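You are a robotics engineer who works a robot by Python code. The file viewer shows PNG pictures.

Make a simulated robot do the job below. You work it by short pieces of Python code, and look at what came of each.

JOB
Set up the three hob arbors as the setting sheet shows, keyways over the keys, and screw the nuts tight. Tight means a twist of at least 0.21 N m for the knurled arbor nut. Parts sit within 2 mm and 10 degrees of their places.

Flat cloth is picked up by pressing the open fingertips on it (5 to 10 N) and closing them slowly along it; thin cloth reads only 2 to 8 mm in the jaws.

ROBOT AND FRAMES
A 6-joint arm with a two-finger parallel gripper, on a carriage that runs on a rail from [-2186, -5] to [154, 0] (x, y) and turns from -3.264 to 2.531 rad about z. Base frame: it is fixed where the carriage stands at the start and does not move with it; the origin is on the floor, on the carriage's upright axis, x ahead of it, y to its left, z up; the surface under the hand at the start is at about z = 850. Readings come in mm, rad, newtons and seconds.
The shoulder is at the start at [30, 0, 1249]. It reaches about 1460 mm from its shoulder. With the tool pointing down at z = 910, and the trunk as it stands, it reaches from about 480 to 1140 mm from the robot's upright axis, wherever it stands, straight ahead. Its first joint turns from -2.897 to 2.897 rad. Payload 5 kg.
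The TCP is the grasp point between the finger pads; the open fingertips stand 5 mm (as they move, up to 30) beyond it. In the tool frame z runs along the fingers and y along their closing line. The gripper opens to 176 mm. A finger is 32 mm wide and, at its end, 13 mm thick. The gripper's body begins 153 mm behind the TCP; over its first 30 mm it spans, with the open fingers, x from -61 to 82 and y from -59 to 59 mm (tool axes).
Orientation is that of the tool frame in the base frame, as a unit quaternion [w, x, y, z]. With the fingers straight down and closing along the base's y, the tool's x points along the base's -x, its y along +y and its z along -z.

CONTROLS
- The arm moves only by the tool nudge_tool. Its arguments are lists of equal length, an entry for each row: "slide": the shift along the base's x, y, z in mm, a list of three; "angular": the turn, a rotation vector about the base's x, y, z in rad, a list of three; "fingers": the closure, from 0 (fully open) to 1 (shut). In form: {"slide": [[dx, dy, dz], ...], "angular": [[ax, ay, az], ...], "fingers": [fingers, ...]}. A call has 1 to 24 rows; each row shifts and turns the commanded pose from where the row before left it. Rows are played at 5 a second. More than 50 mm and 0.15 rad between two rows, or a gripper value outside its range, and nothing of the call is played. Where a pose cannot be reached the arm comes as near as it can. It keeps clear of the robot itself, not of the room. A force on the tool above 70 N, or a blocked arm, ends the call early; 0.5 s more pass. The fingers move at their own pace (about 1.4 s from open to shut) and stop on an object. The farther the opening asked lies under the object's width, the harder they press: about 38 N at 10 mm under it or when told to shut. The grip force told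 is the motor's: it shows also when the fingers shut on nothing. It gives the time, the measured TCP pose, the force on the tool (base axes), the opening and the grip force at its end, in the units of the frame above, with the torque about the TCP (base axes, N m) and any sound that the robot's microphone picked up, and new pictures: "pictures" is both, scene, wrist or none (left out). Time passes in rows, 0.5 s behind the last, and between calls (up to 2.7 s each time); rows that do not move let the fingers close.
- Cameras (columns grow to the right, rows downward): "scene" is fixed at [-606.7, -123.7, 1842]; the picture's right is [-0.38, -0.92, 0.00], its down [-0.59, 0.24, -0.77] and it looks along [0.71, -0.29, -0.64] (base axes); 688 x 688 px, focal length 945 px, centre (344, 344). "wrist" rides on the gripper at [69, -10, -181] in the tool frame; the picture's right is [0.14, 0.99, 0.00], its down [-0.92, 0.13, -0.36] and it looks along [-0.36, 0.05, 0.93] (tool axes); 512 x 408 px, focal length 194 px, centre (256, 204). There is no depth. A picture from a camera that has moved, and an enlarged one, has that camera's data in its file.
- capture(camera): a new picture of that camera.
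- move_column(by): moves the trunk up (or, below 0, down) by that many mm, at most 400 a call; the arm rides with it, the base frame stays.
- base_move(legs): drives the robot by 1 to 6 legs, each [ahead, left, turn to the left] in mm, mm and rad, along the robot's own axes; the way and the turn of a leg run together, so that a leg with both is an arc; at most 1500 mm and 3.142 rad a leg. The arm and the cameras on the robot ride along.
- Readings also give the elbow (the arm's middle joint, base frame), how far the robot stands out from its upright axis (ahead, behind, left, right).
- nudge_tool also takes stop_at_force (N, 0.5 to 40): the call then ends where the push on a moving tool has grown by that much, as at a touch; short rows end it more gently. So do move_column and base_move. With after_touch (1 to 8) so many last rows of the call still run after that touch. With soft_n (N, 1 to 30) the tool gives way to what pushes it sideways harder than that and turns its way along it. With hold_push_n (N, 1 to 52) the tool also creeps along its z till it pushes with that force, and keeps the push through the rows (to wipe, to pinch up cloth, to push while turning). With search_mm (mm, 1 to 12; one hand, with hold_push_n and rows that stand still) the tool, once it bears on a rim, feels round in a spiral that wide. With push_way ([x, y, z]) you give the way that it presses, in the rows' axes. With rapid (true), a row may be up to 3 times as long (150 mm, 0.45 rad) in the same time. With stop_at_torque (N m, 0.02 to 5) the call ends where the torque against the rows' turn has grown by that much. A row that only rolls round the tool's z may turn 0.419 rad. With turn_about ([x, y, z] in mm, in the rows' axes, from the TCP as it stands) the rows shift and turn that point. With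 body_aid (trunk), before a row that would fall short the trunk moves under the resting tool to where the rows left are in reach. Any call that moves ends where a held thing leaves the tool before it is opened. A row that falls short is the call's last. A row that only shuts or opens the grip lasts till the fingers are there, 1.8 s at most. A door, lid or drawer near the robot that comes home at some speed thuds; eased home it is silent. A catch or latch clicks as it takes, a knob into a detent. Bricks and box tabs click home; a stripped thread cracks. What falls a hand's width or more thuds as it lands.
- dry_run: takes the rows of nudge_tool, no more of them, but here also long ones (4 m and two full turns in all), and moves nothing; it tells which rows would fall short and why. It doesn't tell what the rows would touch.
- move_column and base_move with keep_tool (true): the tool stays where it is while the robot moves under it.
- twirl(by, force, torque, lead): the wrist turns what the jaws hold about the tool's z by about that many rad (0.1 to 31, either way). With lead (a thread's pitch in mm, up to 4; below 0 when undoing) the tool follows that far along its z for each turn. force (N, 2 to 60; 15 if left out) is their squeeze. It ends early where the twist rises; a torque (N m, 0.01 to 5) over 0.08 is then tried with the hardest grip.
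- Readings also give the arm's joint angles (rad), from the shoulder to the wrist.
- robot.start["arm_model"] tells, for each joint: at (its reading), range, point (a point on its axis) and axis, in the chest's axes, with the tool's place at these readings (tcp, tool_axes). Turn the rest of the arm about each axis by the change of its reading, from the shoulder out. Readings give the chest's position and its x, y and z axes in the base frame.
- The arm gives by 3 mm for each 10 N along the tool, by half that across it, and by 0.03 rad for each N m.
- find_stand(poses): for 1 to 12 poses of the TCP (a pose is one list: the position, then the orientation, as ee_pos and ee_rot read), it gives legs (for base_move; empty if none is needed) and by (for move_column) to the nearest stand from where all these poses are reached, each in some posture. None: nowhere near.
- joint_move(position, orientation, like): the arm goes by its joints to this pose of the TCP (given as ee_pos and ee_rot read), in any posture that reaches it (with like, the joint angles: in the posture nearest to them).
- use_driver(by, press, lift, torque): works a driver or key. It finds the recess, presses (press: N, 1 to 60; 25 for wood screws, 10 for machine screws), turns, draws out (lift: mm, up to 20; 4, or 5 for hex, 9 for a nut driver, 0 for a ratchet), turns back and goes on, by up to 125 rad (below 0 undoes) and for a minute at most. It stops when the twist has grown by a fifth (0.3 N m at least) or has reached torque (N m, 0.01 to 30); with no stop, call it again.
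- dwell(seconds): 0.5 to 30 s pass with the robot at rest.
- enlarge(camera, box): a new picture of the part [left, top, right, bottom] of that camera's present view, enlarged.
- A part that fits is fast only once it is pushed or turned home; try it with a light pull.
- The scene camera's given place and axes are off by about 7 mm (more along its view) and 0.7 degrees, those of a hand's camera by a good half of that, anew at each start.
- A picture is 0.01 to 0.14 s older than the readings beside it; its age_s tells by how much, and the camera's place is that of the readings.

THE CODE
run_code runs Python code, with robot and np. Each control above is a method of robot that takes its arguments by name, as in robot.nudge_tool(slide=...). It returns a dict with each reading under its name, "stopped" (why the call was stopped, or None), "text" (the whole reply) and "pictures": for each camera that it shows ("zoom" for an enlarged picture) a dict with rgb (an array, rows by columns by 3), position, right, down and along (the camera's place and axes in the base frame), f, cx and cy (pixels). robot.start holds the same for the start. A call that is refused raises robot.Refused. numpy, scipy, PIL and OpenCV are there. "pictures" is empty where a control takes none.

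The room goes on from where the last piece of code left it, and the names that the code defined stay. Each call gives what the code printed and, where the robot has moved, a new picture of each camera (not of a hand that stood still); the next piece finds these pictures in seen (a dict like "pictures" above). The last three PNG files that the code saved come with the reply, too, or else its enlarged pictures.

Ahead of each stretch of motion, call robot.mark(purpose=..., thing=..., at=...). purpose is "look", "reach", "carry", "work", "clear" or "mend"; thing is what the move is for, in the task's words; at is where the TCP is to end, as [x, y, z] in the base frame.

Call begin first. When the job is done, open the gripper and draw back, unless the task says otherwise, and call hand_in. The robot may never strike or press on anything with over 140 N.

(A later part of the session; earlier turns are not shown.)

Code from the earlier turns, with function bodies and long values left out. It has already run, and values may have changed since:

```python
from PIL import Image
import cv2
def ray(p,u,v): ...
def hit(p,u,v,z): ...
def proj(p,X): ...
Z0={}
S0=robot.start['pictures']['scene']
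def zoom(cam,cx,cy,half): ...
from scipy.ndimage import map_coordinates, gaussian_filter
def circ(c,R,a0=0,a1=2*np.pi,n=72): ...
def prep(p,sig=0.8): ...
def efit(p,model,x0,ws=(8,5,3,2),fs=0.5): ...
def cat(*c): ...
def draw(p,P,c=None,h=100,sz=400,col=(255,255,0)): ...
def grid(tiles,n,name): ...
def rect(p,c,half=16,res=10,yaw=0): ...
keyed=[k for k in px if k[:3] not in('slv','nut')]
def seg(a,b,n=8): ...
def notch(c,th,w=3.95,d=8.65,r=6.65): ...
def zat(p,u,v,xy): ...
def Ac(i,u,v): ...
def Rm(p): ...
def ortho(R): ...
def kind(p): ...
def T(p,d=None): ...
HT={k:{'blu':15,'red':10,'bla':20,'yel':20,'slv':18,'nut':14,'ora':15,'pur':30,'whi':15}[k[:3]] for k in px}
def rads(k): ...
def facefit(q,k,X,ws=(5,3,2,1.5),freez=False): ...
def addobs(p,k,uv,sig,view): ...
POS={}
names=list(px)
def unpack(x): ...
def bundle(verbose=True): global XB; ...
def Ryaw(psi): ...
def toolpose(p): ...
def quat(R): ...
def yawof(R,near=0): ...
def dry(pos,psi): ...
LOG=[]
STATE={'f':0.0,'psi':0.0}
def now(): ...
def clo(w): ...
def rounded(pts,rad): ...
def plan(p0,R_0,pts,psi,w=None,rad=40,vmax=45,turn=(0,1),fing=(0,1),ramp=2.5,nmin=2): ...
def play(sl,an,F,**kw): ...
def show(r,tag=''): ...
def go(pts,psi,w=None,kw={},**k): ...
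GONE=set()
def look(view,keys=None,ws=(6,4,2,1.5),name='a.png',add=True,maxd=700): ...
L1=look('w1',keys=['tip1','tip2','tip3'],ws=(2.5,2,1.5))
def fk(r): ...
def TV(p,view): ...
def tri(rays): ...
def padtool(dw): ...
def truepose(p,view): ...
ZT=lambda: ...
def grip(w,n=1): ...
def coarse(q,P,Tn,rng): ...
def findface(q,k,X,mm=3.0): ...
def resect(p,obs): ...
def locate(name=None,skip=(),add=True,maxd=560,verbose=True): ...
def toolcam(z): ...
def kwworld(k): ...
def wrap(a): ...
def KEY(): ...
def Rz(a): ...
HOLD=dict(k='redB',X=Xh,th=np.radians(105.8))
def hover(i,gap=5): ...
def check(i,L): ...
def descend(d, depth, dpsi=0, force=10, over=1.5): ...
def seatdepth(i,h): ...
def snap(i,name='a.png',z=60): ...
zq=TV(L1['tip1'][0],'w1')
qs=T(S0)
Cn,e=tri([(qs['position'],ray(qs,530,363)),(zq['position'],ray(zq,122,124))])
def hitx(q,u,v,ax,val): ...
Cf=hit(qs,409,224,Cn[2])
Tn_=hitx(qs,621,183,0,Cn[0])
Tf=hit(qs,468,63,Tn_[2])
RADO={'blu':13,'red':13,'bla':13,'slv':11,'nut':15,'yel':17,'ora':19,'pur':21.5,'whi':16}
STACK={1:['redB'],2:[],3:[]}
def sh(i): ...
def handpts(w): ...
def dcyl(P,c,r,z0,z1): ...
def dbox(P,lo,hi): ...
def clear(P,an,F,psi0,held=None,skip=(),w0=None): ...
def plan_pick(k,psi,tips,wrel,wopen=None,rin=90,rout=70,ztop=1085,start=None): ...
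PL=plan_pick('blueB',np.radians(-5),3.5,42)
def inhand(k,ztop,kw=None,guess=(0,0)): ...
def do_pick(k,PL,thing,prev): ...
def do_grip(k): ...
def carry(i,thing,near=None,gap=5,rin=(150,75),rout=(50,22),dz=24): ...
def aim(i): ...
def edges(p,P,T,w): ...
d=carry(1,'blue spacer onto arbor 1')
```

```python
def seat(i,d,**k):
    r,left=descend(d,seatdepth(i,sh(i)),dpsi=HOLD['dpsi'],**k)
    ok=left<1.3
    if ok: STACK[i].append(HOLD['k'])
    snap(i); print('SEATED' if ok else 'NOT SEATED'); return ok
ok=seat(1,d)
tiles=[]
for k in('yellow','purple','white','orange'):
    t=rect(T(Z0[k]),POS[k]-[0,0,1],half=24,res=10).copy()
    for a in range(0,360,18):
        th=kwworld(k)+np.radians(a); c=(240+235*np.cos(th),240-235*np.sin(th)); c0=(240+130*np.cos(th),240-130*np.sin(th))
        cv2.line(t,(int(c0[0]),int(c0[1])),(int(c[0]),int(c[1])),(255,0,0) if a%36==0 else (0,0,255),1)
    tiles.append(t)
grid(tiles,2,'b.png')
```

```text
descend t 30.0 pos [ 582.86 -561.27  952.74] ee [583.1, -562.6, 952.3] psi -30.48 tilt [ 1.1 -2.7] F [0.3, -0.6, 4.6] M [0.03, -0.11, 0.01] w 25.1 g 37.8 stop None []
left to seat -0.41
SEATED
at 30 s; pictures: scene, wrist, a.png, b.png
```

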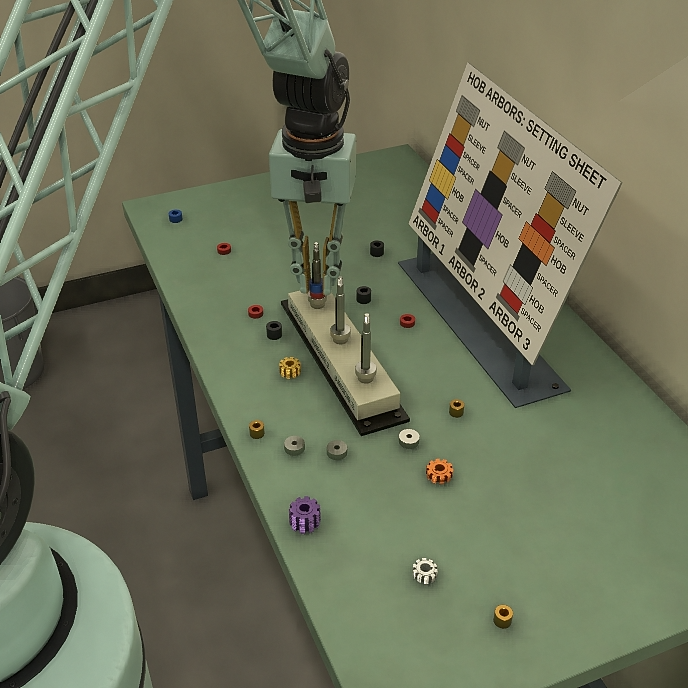

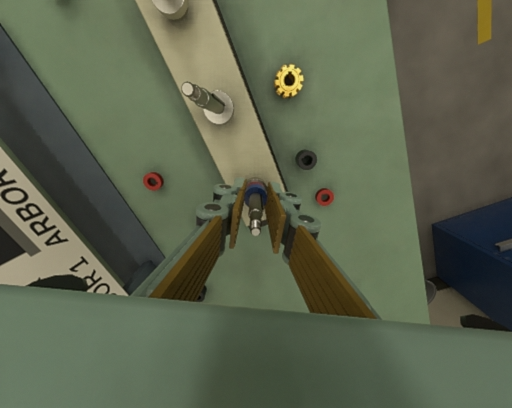

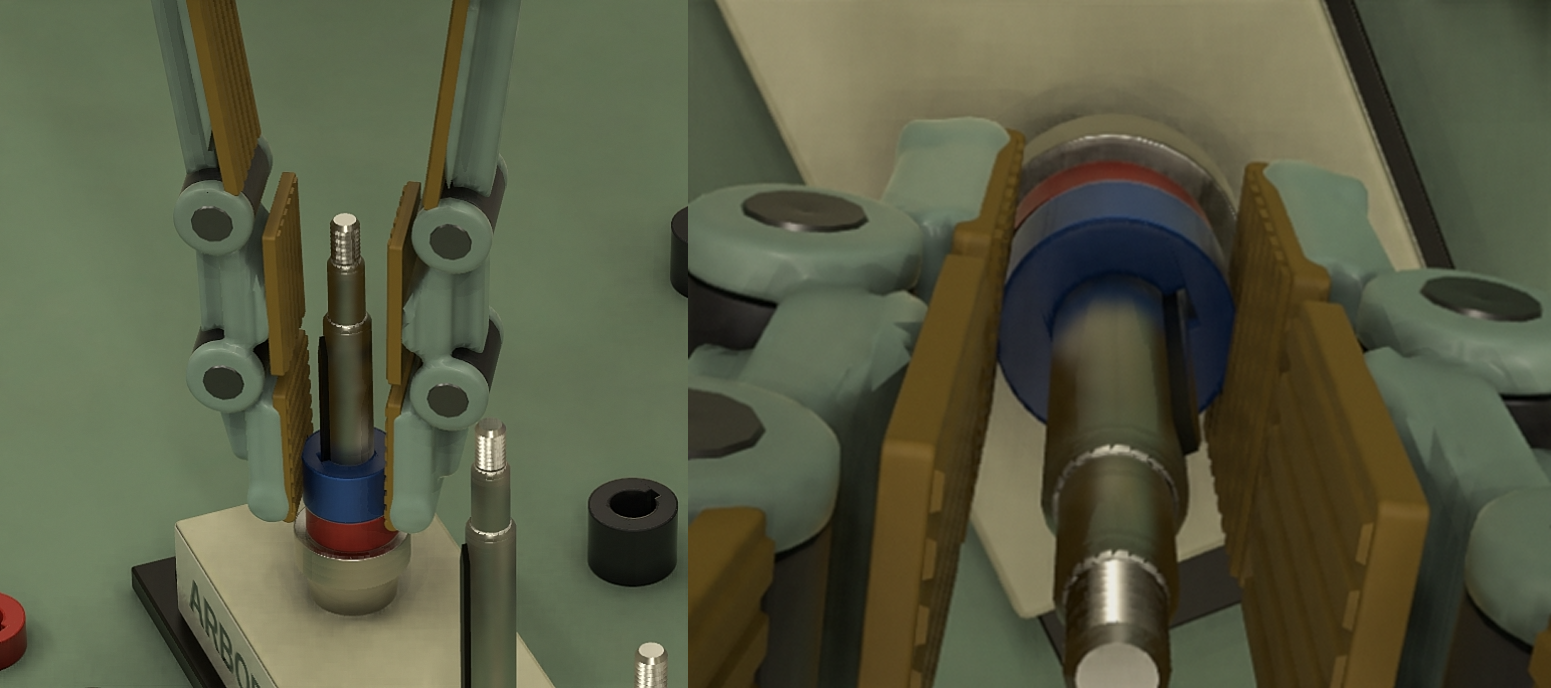

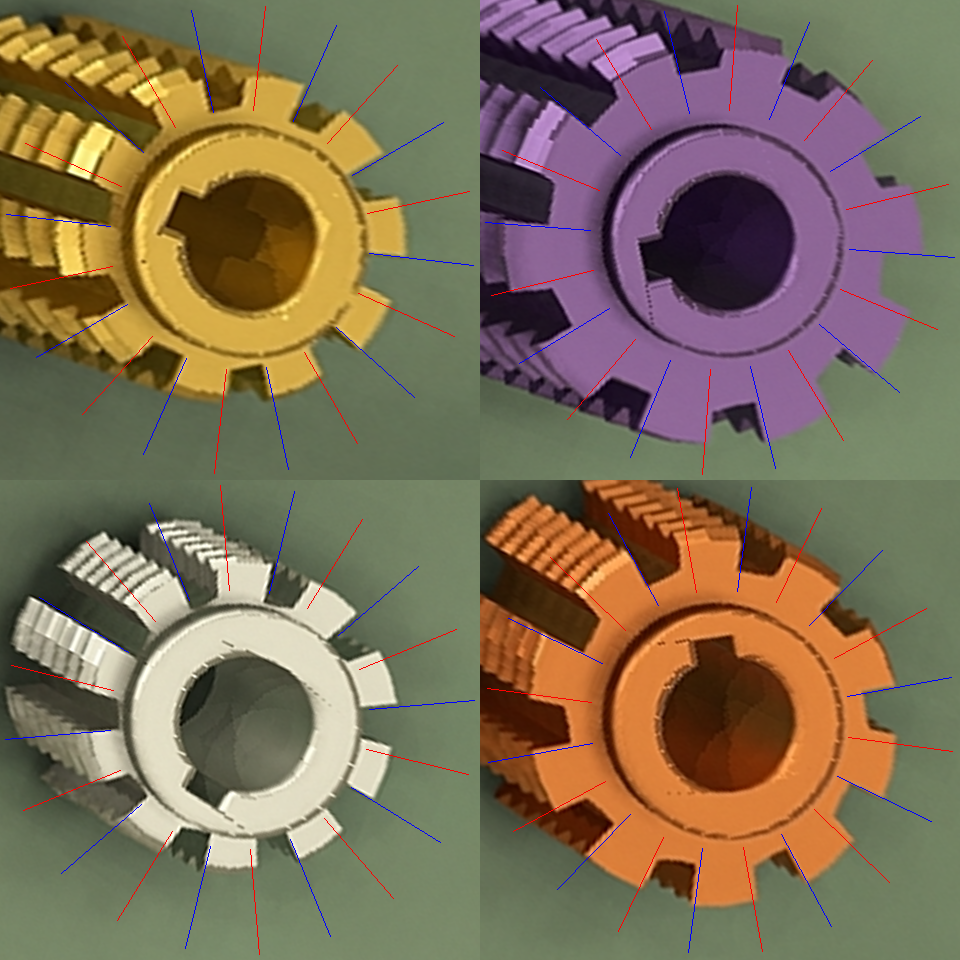

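```python
bundle()
PL=plan_pick('yellow',np.radians(36),6,42,wopen=50,rin=40,rout=50)
```

```text
scene [-3.68 -4.6  13.84] [ 0.38  -0.05   0.029] wrist [-1.04  1.72 -2.04] [0.366 0.459 0.24 ] z [848.75  61.78 161.46] sd [0.46 0.47 0.56] [0.056 0.062 0.103] [0.9  0.13 0.25]
s0 25 rms 0.35 
w0 11 rms 0.6 [-0.67 -0.23 -0.41  1.08  1.14 -1.21]
w003 6 rms 0.11 [-0.16  0.14  0.31 -0.08 -0.2   0.82]
w004 7 rms 0.3 [ 0.01 -0.06 -0.64  1.25 -0.2   1.01]
w007 8 rms 0.24 [ 0.42  0.88 -0.26  0.09 -0.14  0.28]
w1 17 rms 0.4 [ 0.34 -0.69  0.32 -1.51 -0.53 -0.61]
w2 8 rms 0.22 [-0.2  -0.03  0.81  0.85  1.55 -0.51]
{'tip1': [584.72, -562.87, 1010.21], 'tip2': [484.7, -563.18, 1010.21], 'tip3': [384.75, -563.49, 1010.21]} [0.62 0.61 0.6  0.61 0.62 0.65]
14 rows {'block': (3.3, np.float64(14.0)), 'arb1': (7.7, np.float64(0.0)), 'yellow': (8.0, np.float64(13.4)), 'arb2': (16.8, np.float64(14.0))}
at 30 s; pictures: none, as the robot has not moved
```

```python
PL=plan_pick('yellow',np.radians(72),6,42,wopen=50,rin=40,rout=50)
r=do_pick('yellow',PL,'yellow hob for arbor 1','blue spacer on arbor 1')
Image.fromarray(zoom('scene',305,335,57)['rgb']).save('a.png')
```

```text
20 rows {'arb1': (7.7, np.float64(0.0)), 'yellow': (8.0, np.float64(19.6)), 'block': (14.8, np.float64(20.0)), 'arb2': (27.3, np.float64(20.0))}
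open t 31.1 pos [ 583.94 -560.52  953.08] ee [583.0, -562.6, 952.3] psi -30.63 tilt [0.2 1.3] F [-0.7, -0.2, 0.6] M [-0.04, 0.03, 0.0] w 42.2 g 0.3 stop None []
reach t 35.5 pos [ 484.94 -477.    885.09] ee [485.0, -477.2, 885.0] psi 71.87 tilt [-0.3  2.8] F [-0.7, 0.0, 0.6] M [-0.02, -0.05, -0.02] w 50.0 g 0.0 stop None []
w008 ['redC', 'blackC', 'slvA', 'nutA', 'nutB', 'col2', 'col3'] res [0.2 0.3 0.7 0.4 0.3 0.3 0.4] V [ 0.52  0.74 -0.44 -1.85  0.62 -0.52] true [ 485.38 -476.6   884.51] [-0.9  1. ]
part in tool [ 0.46  0.88 15.76] tips above table 5.8
grip t 36.2 pos [ 485.06 -477.05  885.08] ee [485.1, -477.2, 885.0] psi 71.87 tilt [0.3 2.5] F [0.1, 0.1, -0.7] M [0.02, 0.0, 0.0] w 32.7 g 37.0 stop None []
keyway in hand 85.5 (expected 84.0) score 58.1 / 9.0
in hand [ -0.46   0.04 -15.96] scale 0.9954 0.34 0.87
at 36 s; pictures: scene, wrist, b.png, a.png
```

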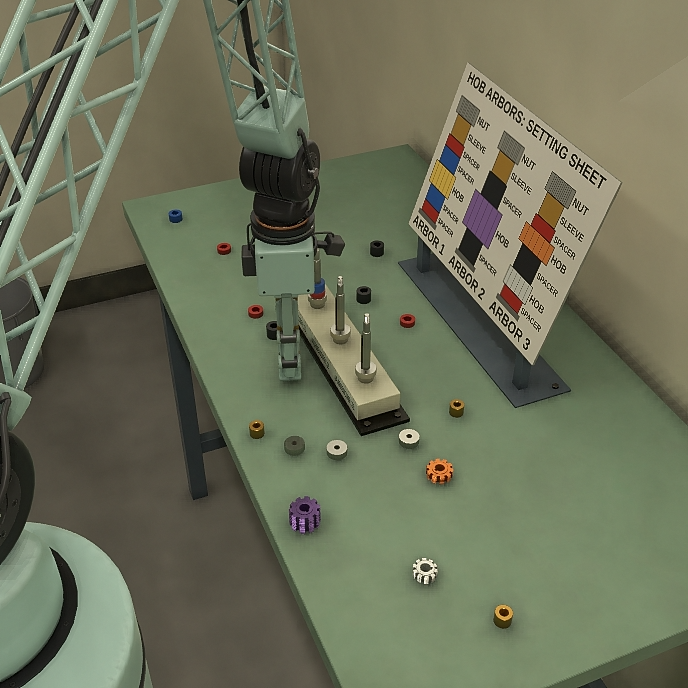

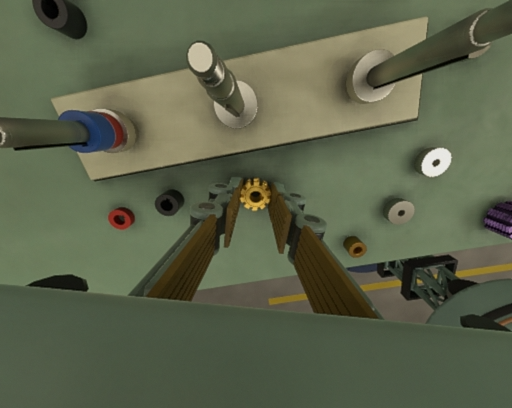

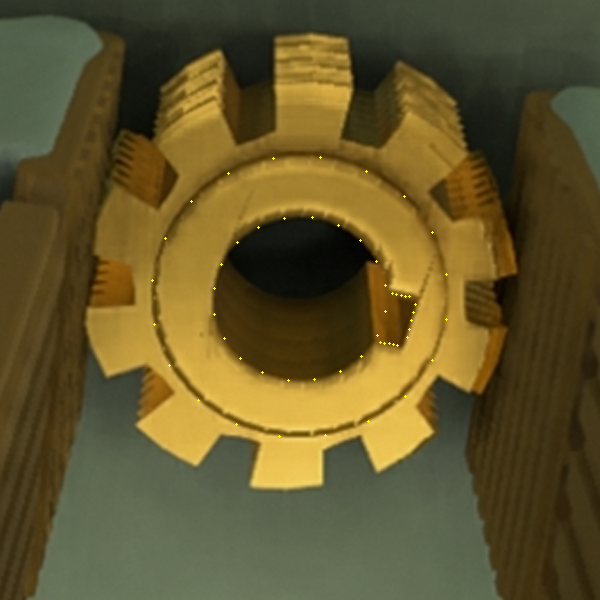

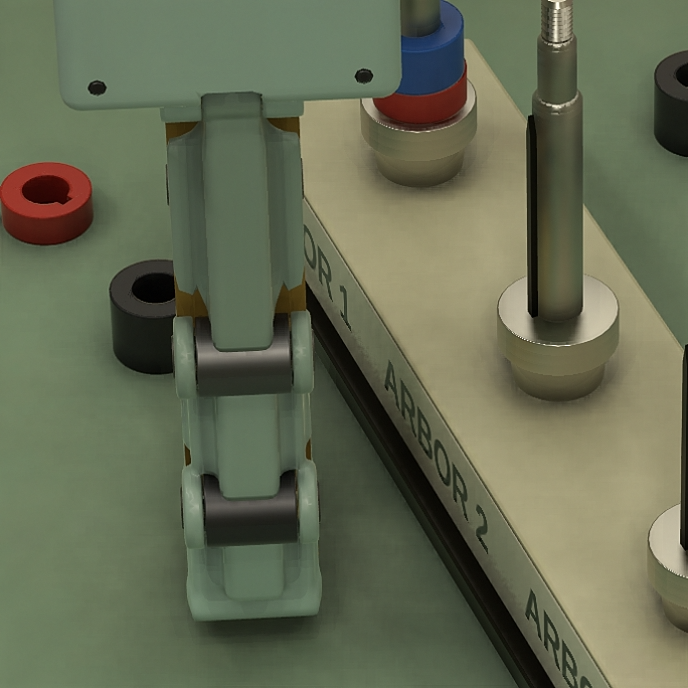

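```python
def usemean():
    if HOLD.get('th') is not None:
        dd=wrap(HOLD['thm']-HOLD['th']); assert abs(dd)<np.radians(3.5),'keyway differs'
        HOLD['th']+=dd*0.5
def place(i,thing,near=None,**k):
    usemean(); d=carry(i,thing,near,**k)
    if d is None: return False
    if np.hypot(*d[:2])>3 or abs(d[2]-5)>2.5 or HOLD['L']['n']<2: print('CHECK AIM'); return False
    return seat(i,d)
ok=place(1,'yellow hob onto arbor 1',rin=(120,45))
```

```text
13 rows {'arb1': (4.7, np.float64(13.0)), 'block': (16.9, np.float64(0.0)), 'arb2': (27.6, np.float64(0.0))}
carry t 39.3 pos [ 583.2  -563.78 1047.93] ee [584.5, -562.9, 1047.7] psi 5.20 tilt [-4.5  1.8] F [-0.2, 0.0, -0.7] M [-0.04, -0.08, -0.02] w 32.7 g 37.7 stop None []
w010 ['redA', 'redD', 'blackA', 'slvA', 'nutA', 'col2', 'tip2', 'col3'] res [0.1 0.3 0.1 0.5 0.5 0.2 0.2 0.6] V [0.93 0.72 0.19 1.08 0.58 0.96] true [ 584.01 -562.8  1048.1 ] [-5.   2.8]
keyway in hand 85.5 (expected 84.8) score 56.1 / 4.4
in hand [ -0.46   0.03 -15.96] scale 0.9974 0.23 0.75
bottom-tip [-1.35  0.16  1.93]
dpsi 0.15
CHECK AIM
at 39 s; pictures: scene, wrist, a.png, b.png
```

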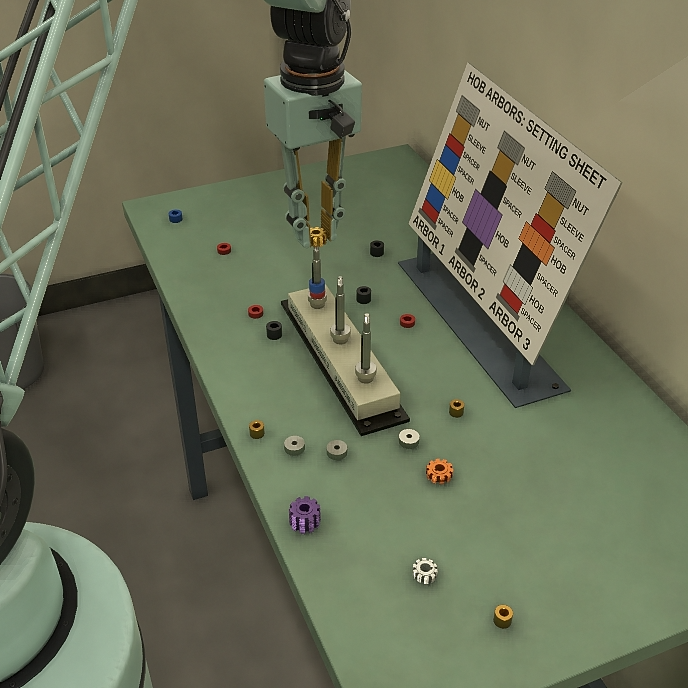

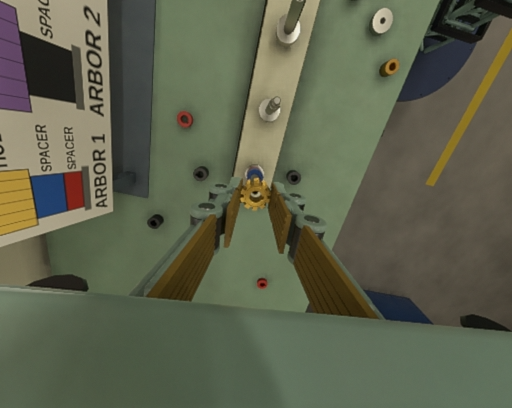

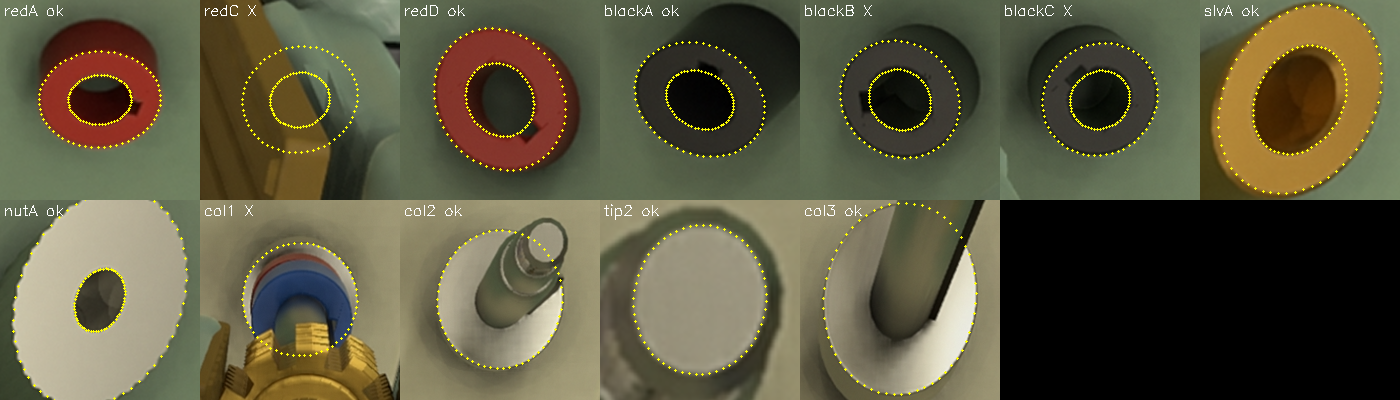

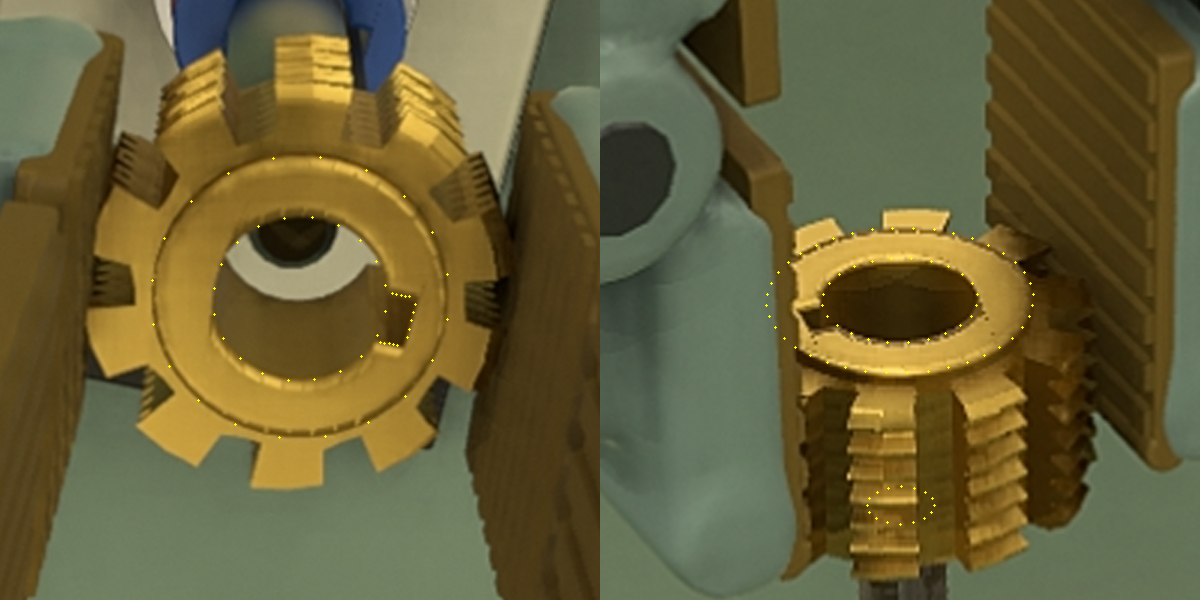

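```python
d=np.array([-1.35,0.16,1.93])
ok=seat(1,d)
print(LOG[-1][0]['text'])
if ok: PL=plan_pick('blueA',np.radians(-84),3.5,50)
```

```text
descend t 43.3 pos [ 586.64 -563.04  972.02] ee [585.9, -563.2, 972.3] psi 5.26 tilt [-6.9  5. ] F [-4.3, 2.0, 0.6] M [-0.03, 0.06, 0.03] w 32.7 g 37.3 stop None []
left to seat 0.70
SEATED
clock: 43.3
ee_pos: [585.9, -563.2, 972.3]
ee_rot: [-0.003, -0.047, 0.999, 0.003]
ft_force: [-4.3, 2.0, 0.6]
moment: [-0.03, 0.06, 0.03]
gripper_width: 32.7
finger_force: 37.3
joint angles: [0.792, 0.796, 0.0, 1.756, -0.005, 0.599, -0.881]
elbow: [380.3, -354.2, 1671.1]
joints allow a turn about the tool's z of: [3.84, -2.094]
trunk travel left (down, up): [-216.0, 134.0]
robot x, y, heading: [0.2, -1.3, -0.002]
stands out: [660.0, 2416.0, 324.0, 637.0]
chest position: [-0.2, 0.7, 1249.3]
chest axes: [[1.0, 0.0, 0.0001], [0.0, 1.0, 0.0], [-0.0001, 0.0, 1.0]]
18 rows {'arb1': (7.7, np.float64(0.0)), 'blueA': (9.0, np.float64(17.6))}
at 43 s; pictures: scene, wrist, a.png
```

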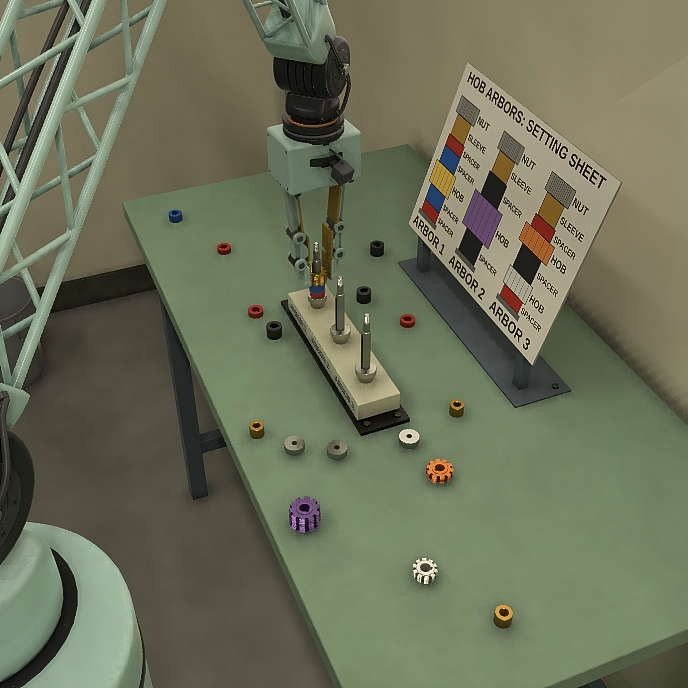

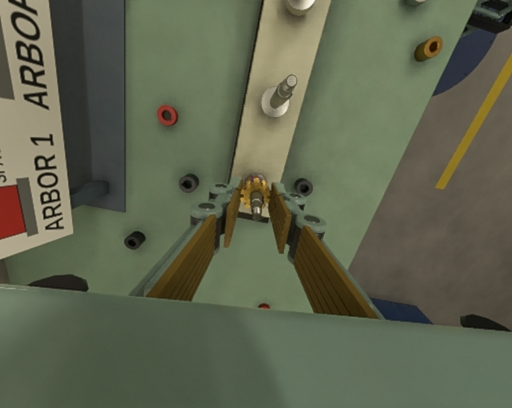

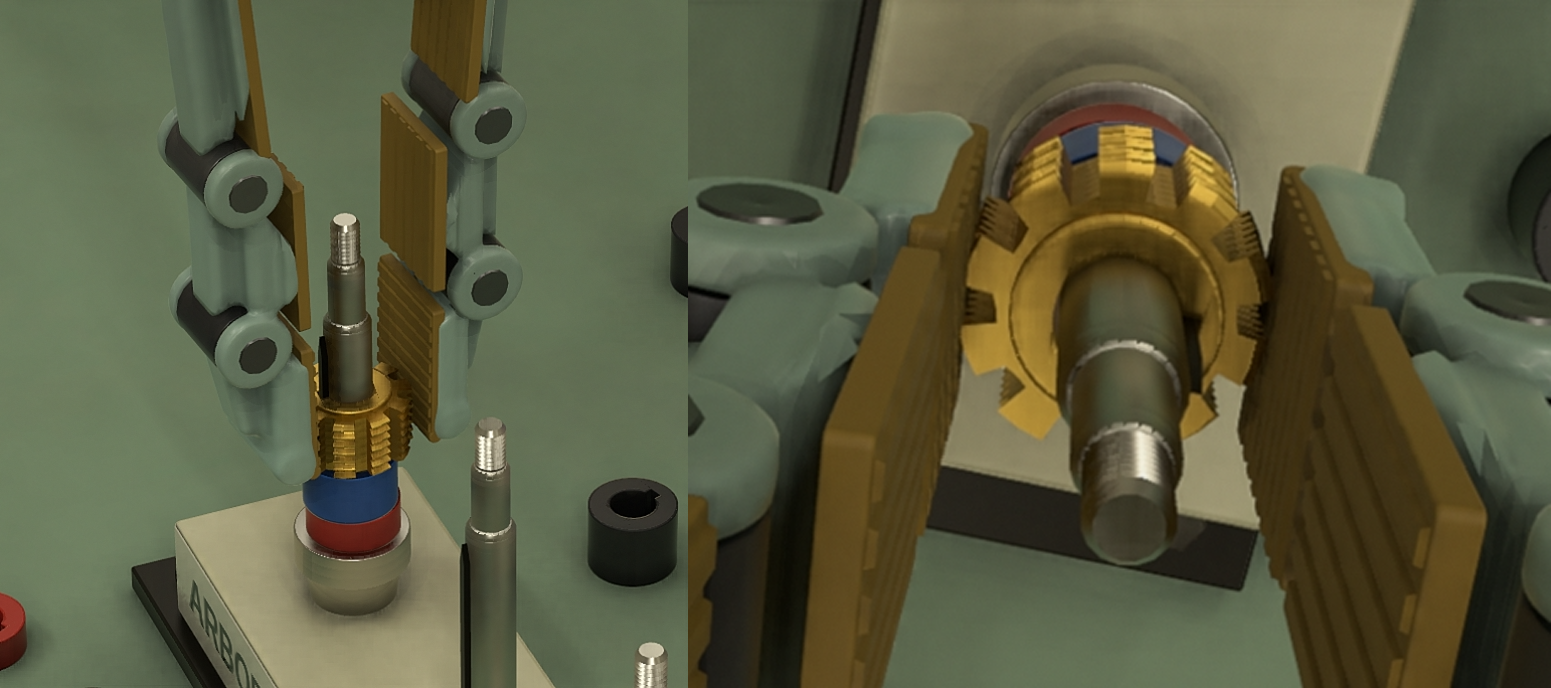

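```python
def place(i,thing,near=None,**k):
    usemean(); d=carry(i,thing,near,gap=7,**k); HOLD['d']=d
    if d is None: return False
    if np.hypot(*d[:2])>3.5 or abs(d[2]-7)>4.5 or HOLD['L']['n']<2: print('CHECK AIM'); return False
    return seat(i,d,over=2.2)
r=do_pick('blueA',PL,'blue spacer for arbor 1','yellow hob on arbor 1')
Image.fromarray(zoom('scene',317,275,57)['rgb']).save('c.png')
if r is not None: ok=place(1,'blue spacer onto arbor 1')
```

```text
open t 44.9 pos [ 585.52 -563.21  971.3 ] ee [585.9, -563.3, 972.2] psi 5.20 tilt [-3.8  3.3] F [0.3, 0.2, -0.3] M [-0.02, -0.01, 0.02] w 49.9 g 0.1 stop None []
reach t 49.0 pos [ 997.37 -423.53  881.83] ee [999.0, -423.7, 882.2] psi -83.73 tilt [-7.6 -2.4] F [0.7, -0.3, 0.5] M [-0.03, -0.01, -0.01] w 44.1 g 0.1 stop None []
w011 ['redA'] res [0.] V [ 0.37  0.02 -0.23  0.13 -0.4   0.16] true [ 997.83 -423.48  881.6 ] [-7.2 -2.3]
part in tool [-1.53  0.7  17.85] tips above table 2.9
grip t 49.7 pos [ 999.31 -424.68  880.76] ee [998.3, -424.2, 880.1] psi -83.69 tilt [-9.3 -1.7] F [0.3, -0.4, -0.9] M [-0.04, 0.02, -0.03] w 25.2 g 37.3 stop None []
keyway in hand 91.4 (expected 89.7) score 33.4 / 3.5
in hand [  1.66  -0.28 -16.98] scale 0.9899 0.32 0.52
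17 rows {'arb1': (6.7, np.float64(17.0))}
carry t 53.6 pos [ 581.79 -563.07 1050.57] ee [581.4, -563.5, 1050.3] psi -0.67 tilt [2.1 3. ] F [-0.3, 0.0, -0.1] M [-0.05, -0.01, 0.01] w 25.2 g 37.9 stop None []
w013 ['redA', 'redD', 'blackA', 'slvA', 'col2', 'tip2', 'col3'] res [0.1 0.2 0.1 0.1 0.2 0.3 0.4] V [-0.57 -0.48 -0.01  1.41  0.5   0.32] true [ 581.13 -563.27 1050.54] [1.6 4.4]
keyway in hand 88.8 (expected 90.6) score 26.0 / 4.8
in hand [  1.36  -0.05 -16.98] scale 1.0124 0.24 0.79
bottom-tip [-2.18 -0.32  8.35]
dpsi 0.27
descend t 56.9 pos [ 583.8  -563.22  987.15] ee [583.5, -563.6, 988.0] psi -0.29 tilt [-0.8  0.7] F [-3.7, -1.8, 5.8] M [-0.15, 0.09, -0.06] w 25.2 g 37.5 stop None []
left to seat -0.39
SEATED
at 57 s; pictures: scene, wrist, c.png, b.png, a.png
```

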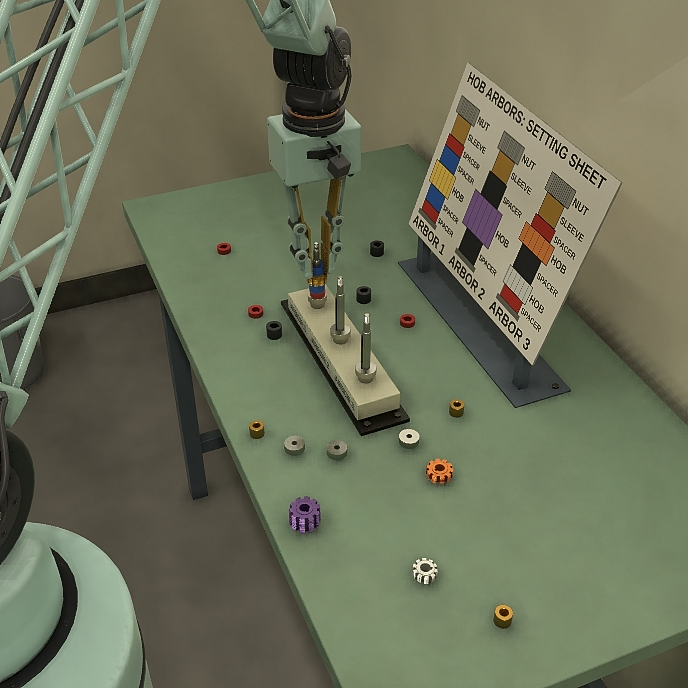

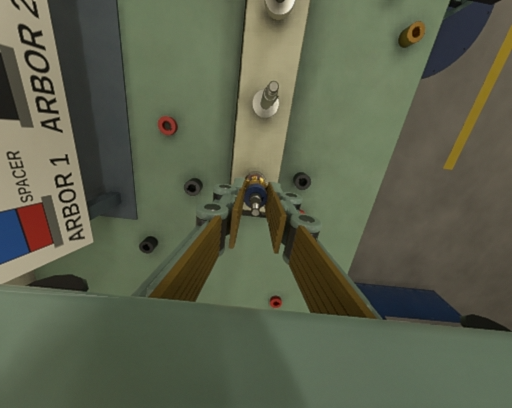

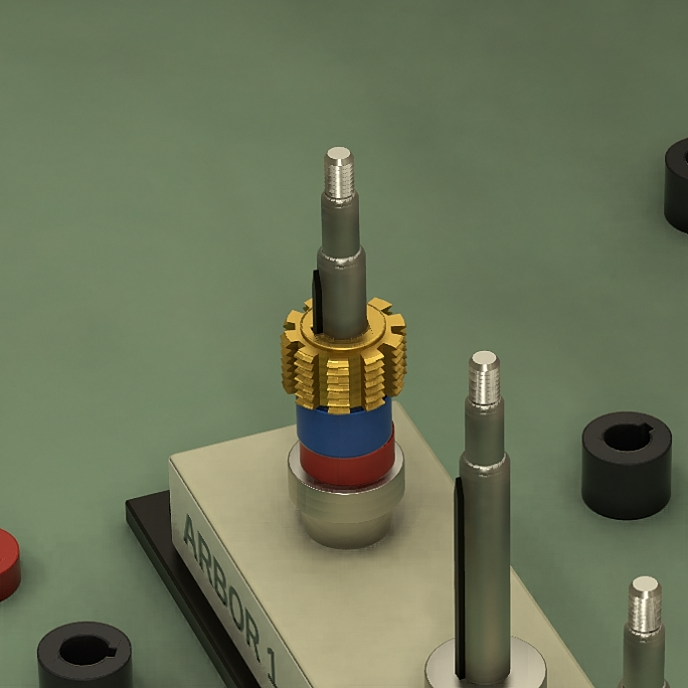

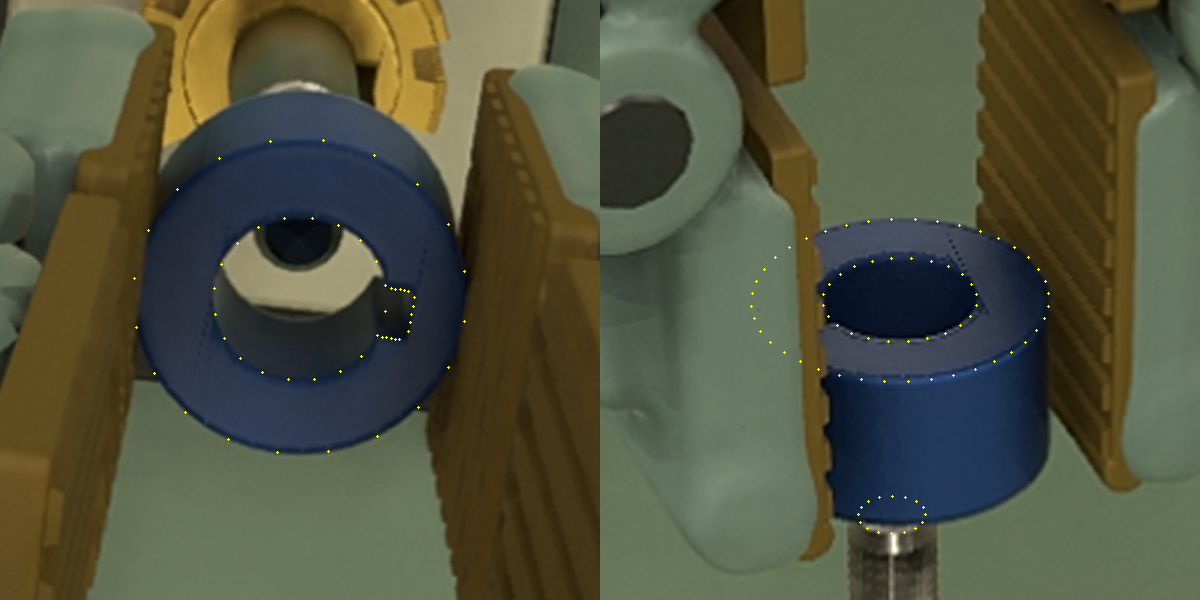

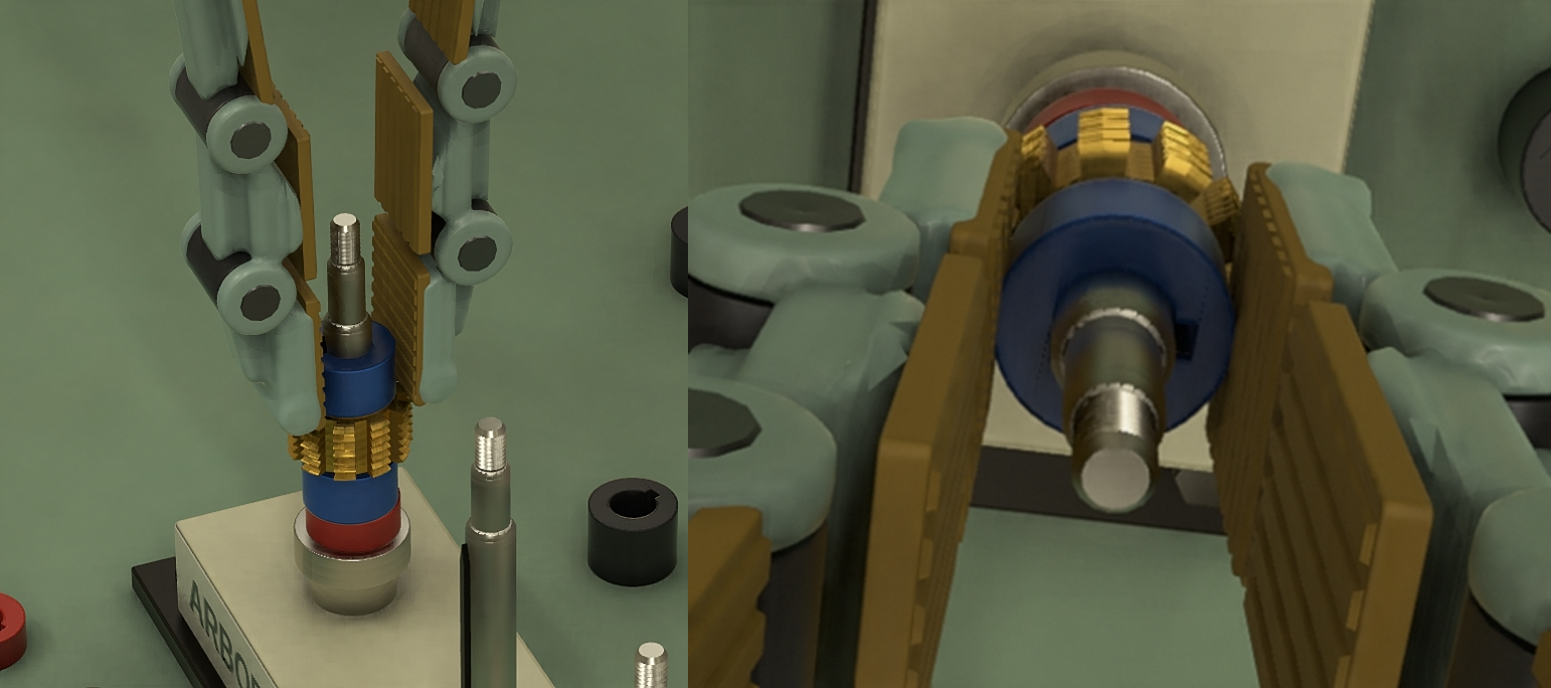

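```python
def cycle(k,psi,tips,wrel,i,thing,prev,near=None,pk={},pl={}):
    PL=plan_pick(k,np.radians(psi),tips,wrel,**pk)
    r=do_pick(k,PL,thing+' for arbor %d'%i,prev)
    Image.fromarray(zoom('scene',340,310,75)['rgb']).save('c.png')
    if r is None: return False
    return place(i,thing+' onto arbor %d'%i,near,**pl)
ok=cycle('redA',-12,3.0,42,1,'red spacer','blue spacer on arbor 1')
```

```text
15 rows {'arb1': (4.0, np.float64(0.0)), 'redA': (9.0, np.float64(15.0))}
open t 58.1 pos [ 583.76 -563.1   986.95] ee [583.5, -563.6, 988.0] psi -0.23 tilt [1.8 3.2] F [-0.2, -0.4, -0.4] M [0.03, 0.01, 0.01] w 41.9 g 0.1 stop None []
reach t 61.6 pos [ 856.32 -478.81  879.67] ee [855.8, -479.4, 880.1] psi -12.09 tilt [2.5 0.7] F [0.5, 0.3, -0.4] M [-0.03, -0.03, 0.02] w 43.4 g 0.0 stop None []
w014 [] res  V [0. 0. 0. 0. 0. 0.] true [ 856.32 -478.81  879.67] [2.5 0.7]
part in tool [-0.09 -1.57 20.92] tips above table 0.9
grip t 62.3 pos [ 856.26 -478.75  879.59] ee [855.7, -479.3, 880.0] psi -12.08 tilt [2.7 0.4] F [-0.1, -1.2, -0.5] M [0.0, -0.02, 0.01] w 25.9 g 37.9 stop None []
keyway in hand 98.6 (expected 99.6) score 37.7 / 4.8
in hand [  0.53   0.09 -20.83] scale 1.0105 0.24 0.72
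14 rows {'arb1': (6.7, np.float64(14.0))}
carry t 65.6 pos [ 582.54 -564.12 1048.12] ee [584.0, -564.3, 1048.9] psi -9.08 tilt [-2.6  8.6] F [0.4, -0.3, 0.0] M [-0.01, 0.01, -0.01] w 25.9 g 37.2 stop None []
w016 ['redD', 'blackA', 'slvA', 'col2', 'tip2', 'col3'] res [0.1 0.3 0.1 0.2 0.2 0.2] V [ 0.89  0.59 -0.39  0.89  0.52  2.14] true [ 583.33 -563.22 1047.69] [-3.2  9.5]
keyway in hand 98.4 (expected 99.1) score 49.8 / 5.1
in hand [  0.48   0.1  -20.83] scale 1.0097 0.25 0.8
bottom-tip [-1.   -0.04  6.64]
dpsi 0.02
descend t 68.4 pos [ 584.56 -562.15 1001.35] ee [584.8, -563.4, 1002.8] psi -9.02 tilt [-3.6  8.1] F [-2.3, 2.4, 5.6] M [-0.06, 0.04, -0.03] w 25.9 g 37.1 stop None []
left to seat -0.44
SEATED
at 68 s; pictures: scene, wrist, c.png, b.png, a.png
```

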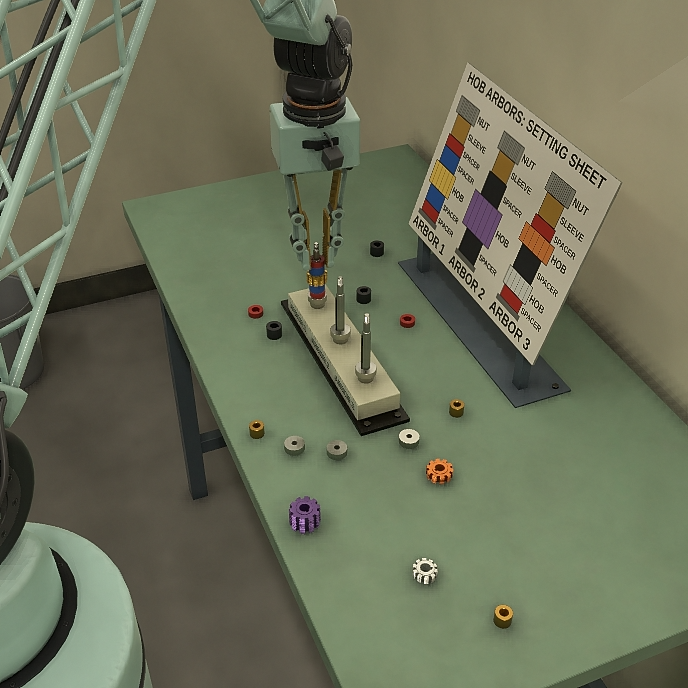

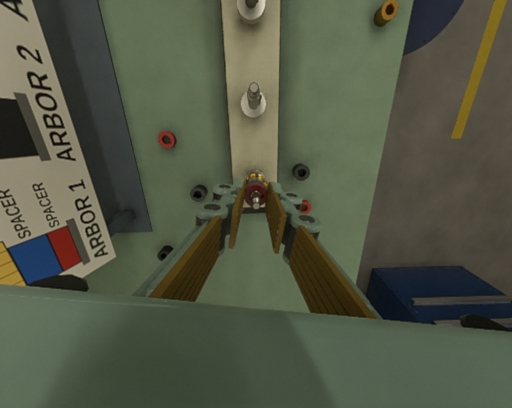

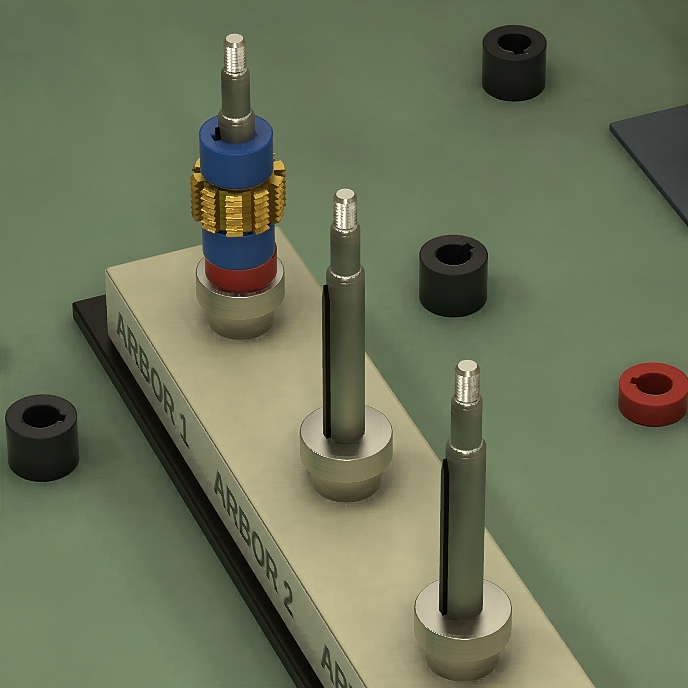

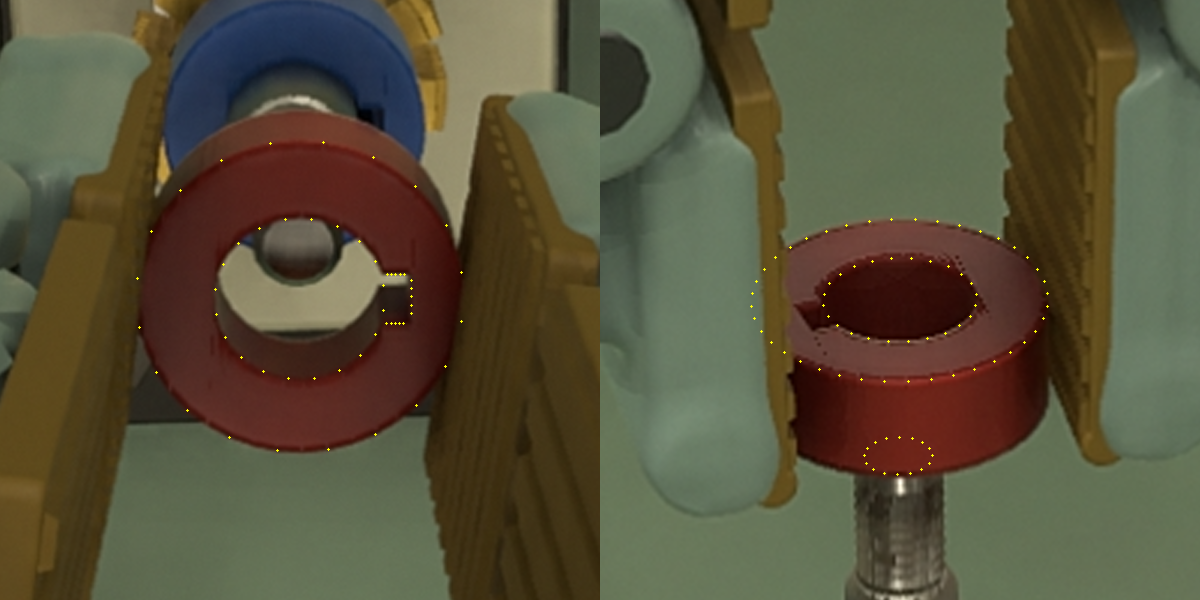

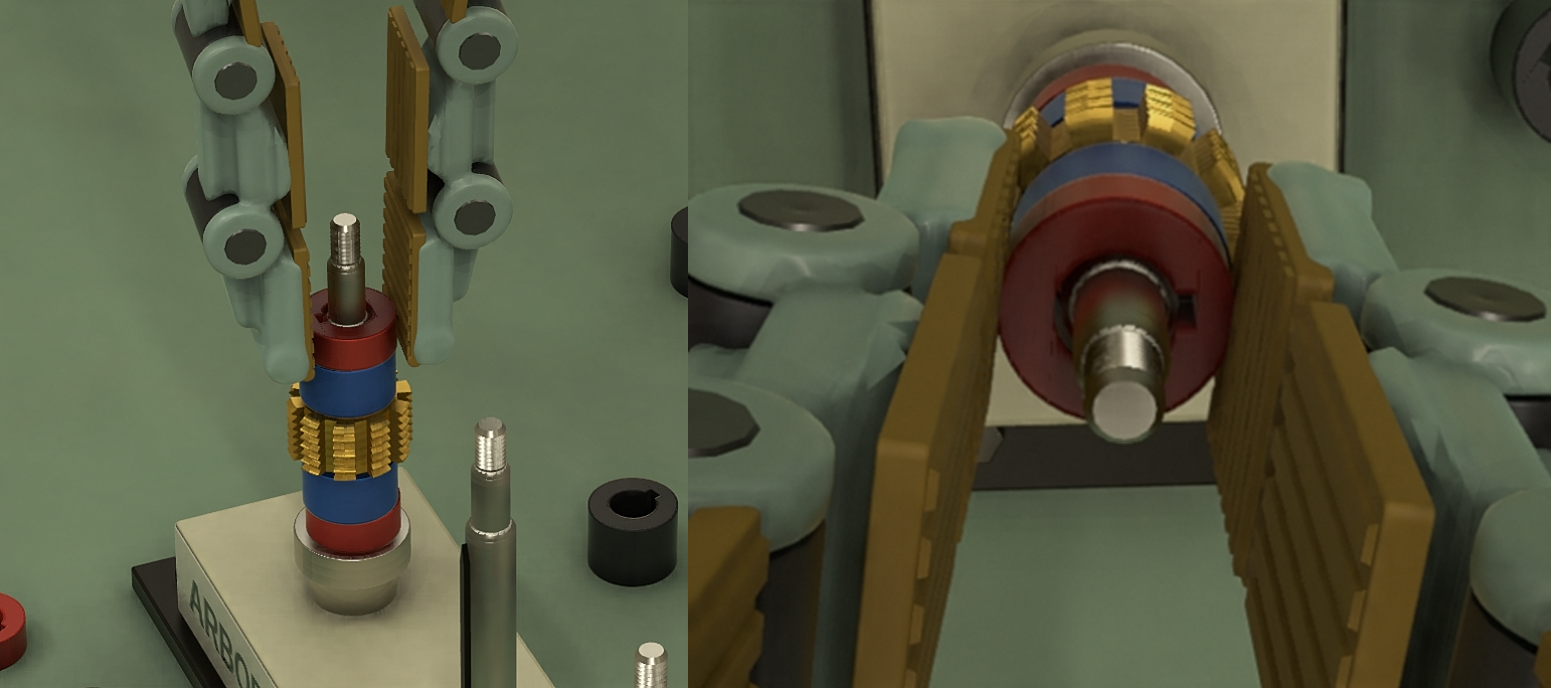

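```python
_plan_pick=plan_pick
def plan_pick(k,psi,tips,wrel,**kw):
    pos,R,p=now(); F=np.array(LOG[-1][0]['ft_force']); pos=pos-F*np.array([0.12,0.12,0.25])
    return _plan_pick(k,psi,tips,wrel,start=(pos,R,p),**kw)
ok=cycle('slvA',-20,5,42,1,'sleeve','red spacer on arbor 1')
```

```text
14 rows {'arb1': (7.6, np.float64(1.0)), 'slvA': (9.0, np.float64(14.0)), 'nutA': (14.1, np.float64(13.0))}
open t 69.7 pos [ 584.47 -562.04 1001.37] ee [584.7, -563.3, 1002.8] psi -9.04 tilt [-1.9  8.8] F [-0.3, 0.0, 0.5] M [0.04, -0.02, -0.01] w 41.7 g 0.1 stop None []
reach t 72.8 pos [ 372.49 -387.88  880.69] ee [371.3, -387.8, 881.8] psi -19.73 tilt [ 0.9 -2.5] F [-0.2, -0.8, -0.4] M [-0.01, 0.01, 0.04] w 40.4 g 0.1 stop None []
w017 ['nutA', 'nutB', 'nutC', 'col3'] res [0.2 0.3 0.1 0.1] V [-0.22 -0.26  0.76 -0.56  0.7   1.6 ] true [ 372.17 -388.13  881.42] [ 0.2 -3.1]
part in tool [-0.31  3.72 14.66] tips above table 2.7
OFF, not gripping
at 73 s; pictures: scene, wrist, c.png
```

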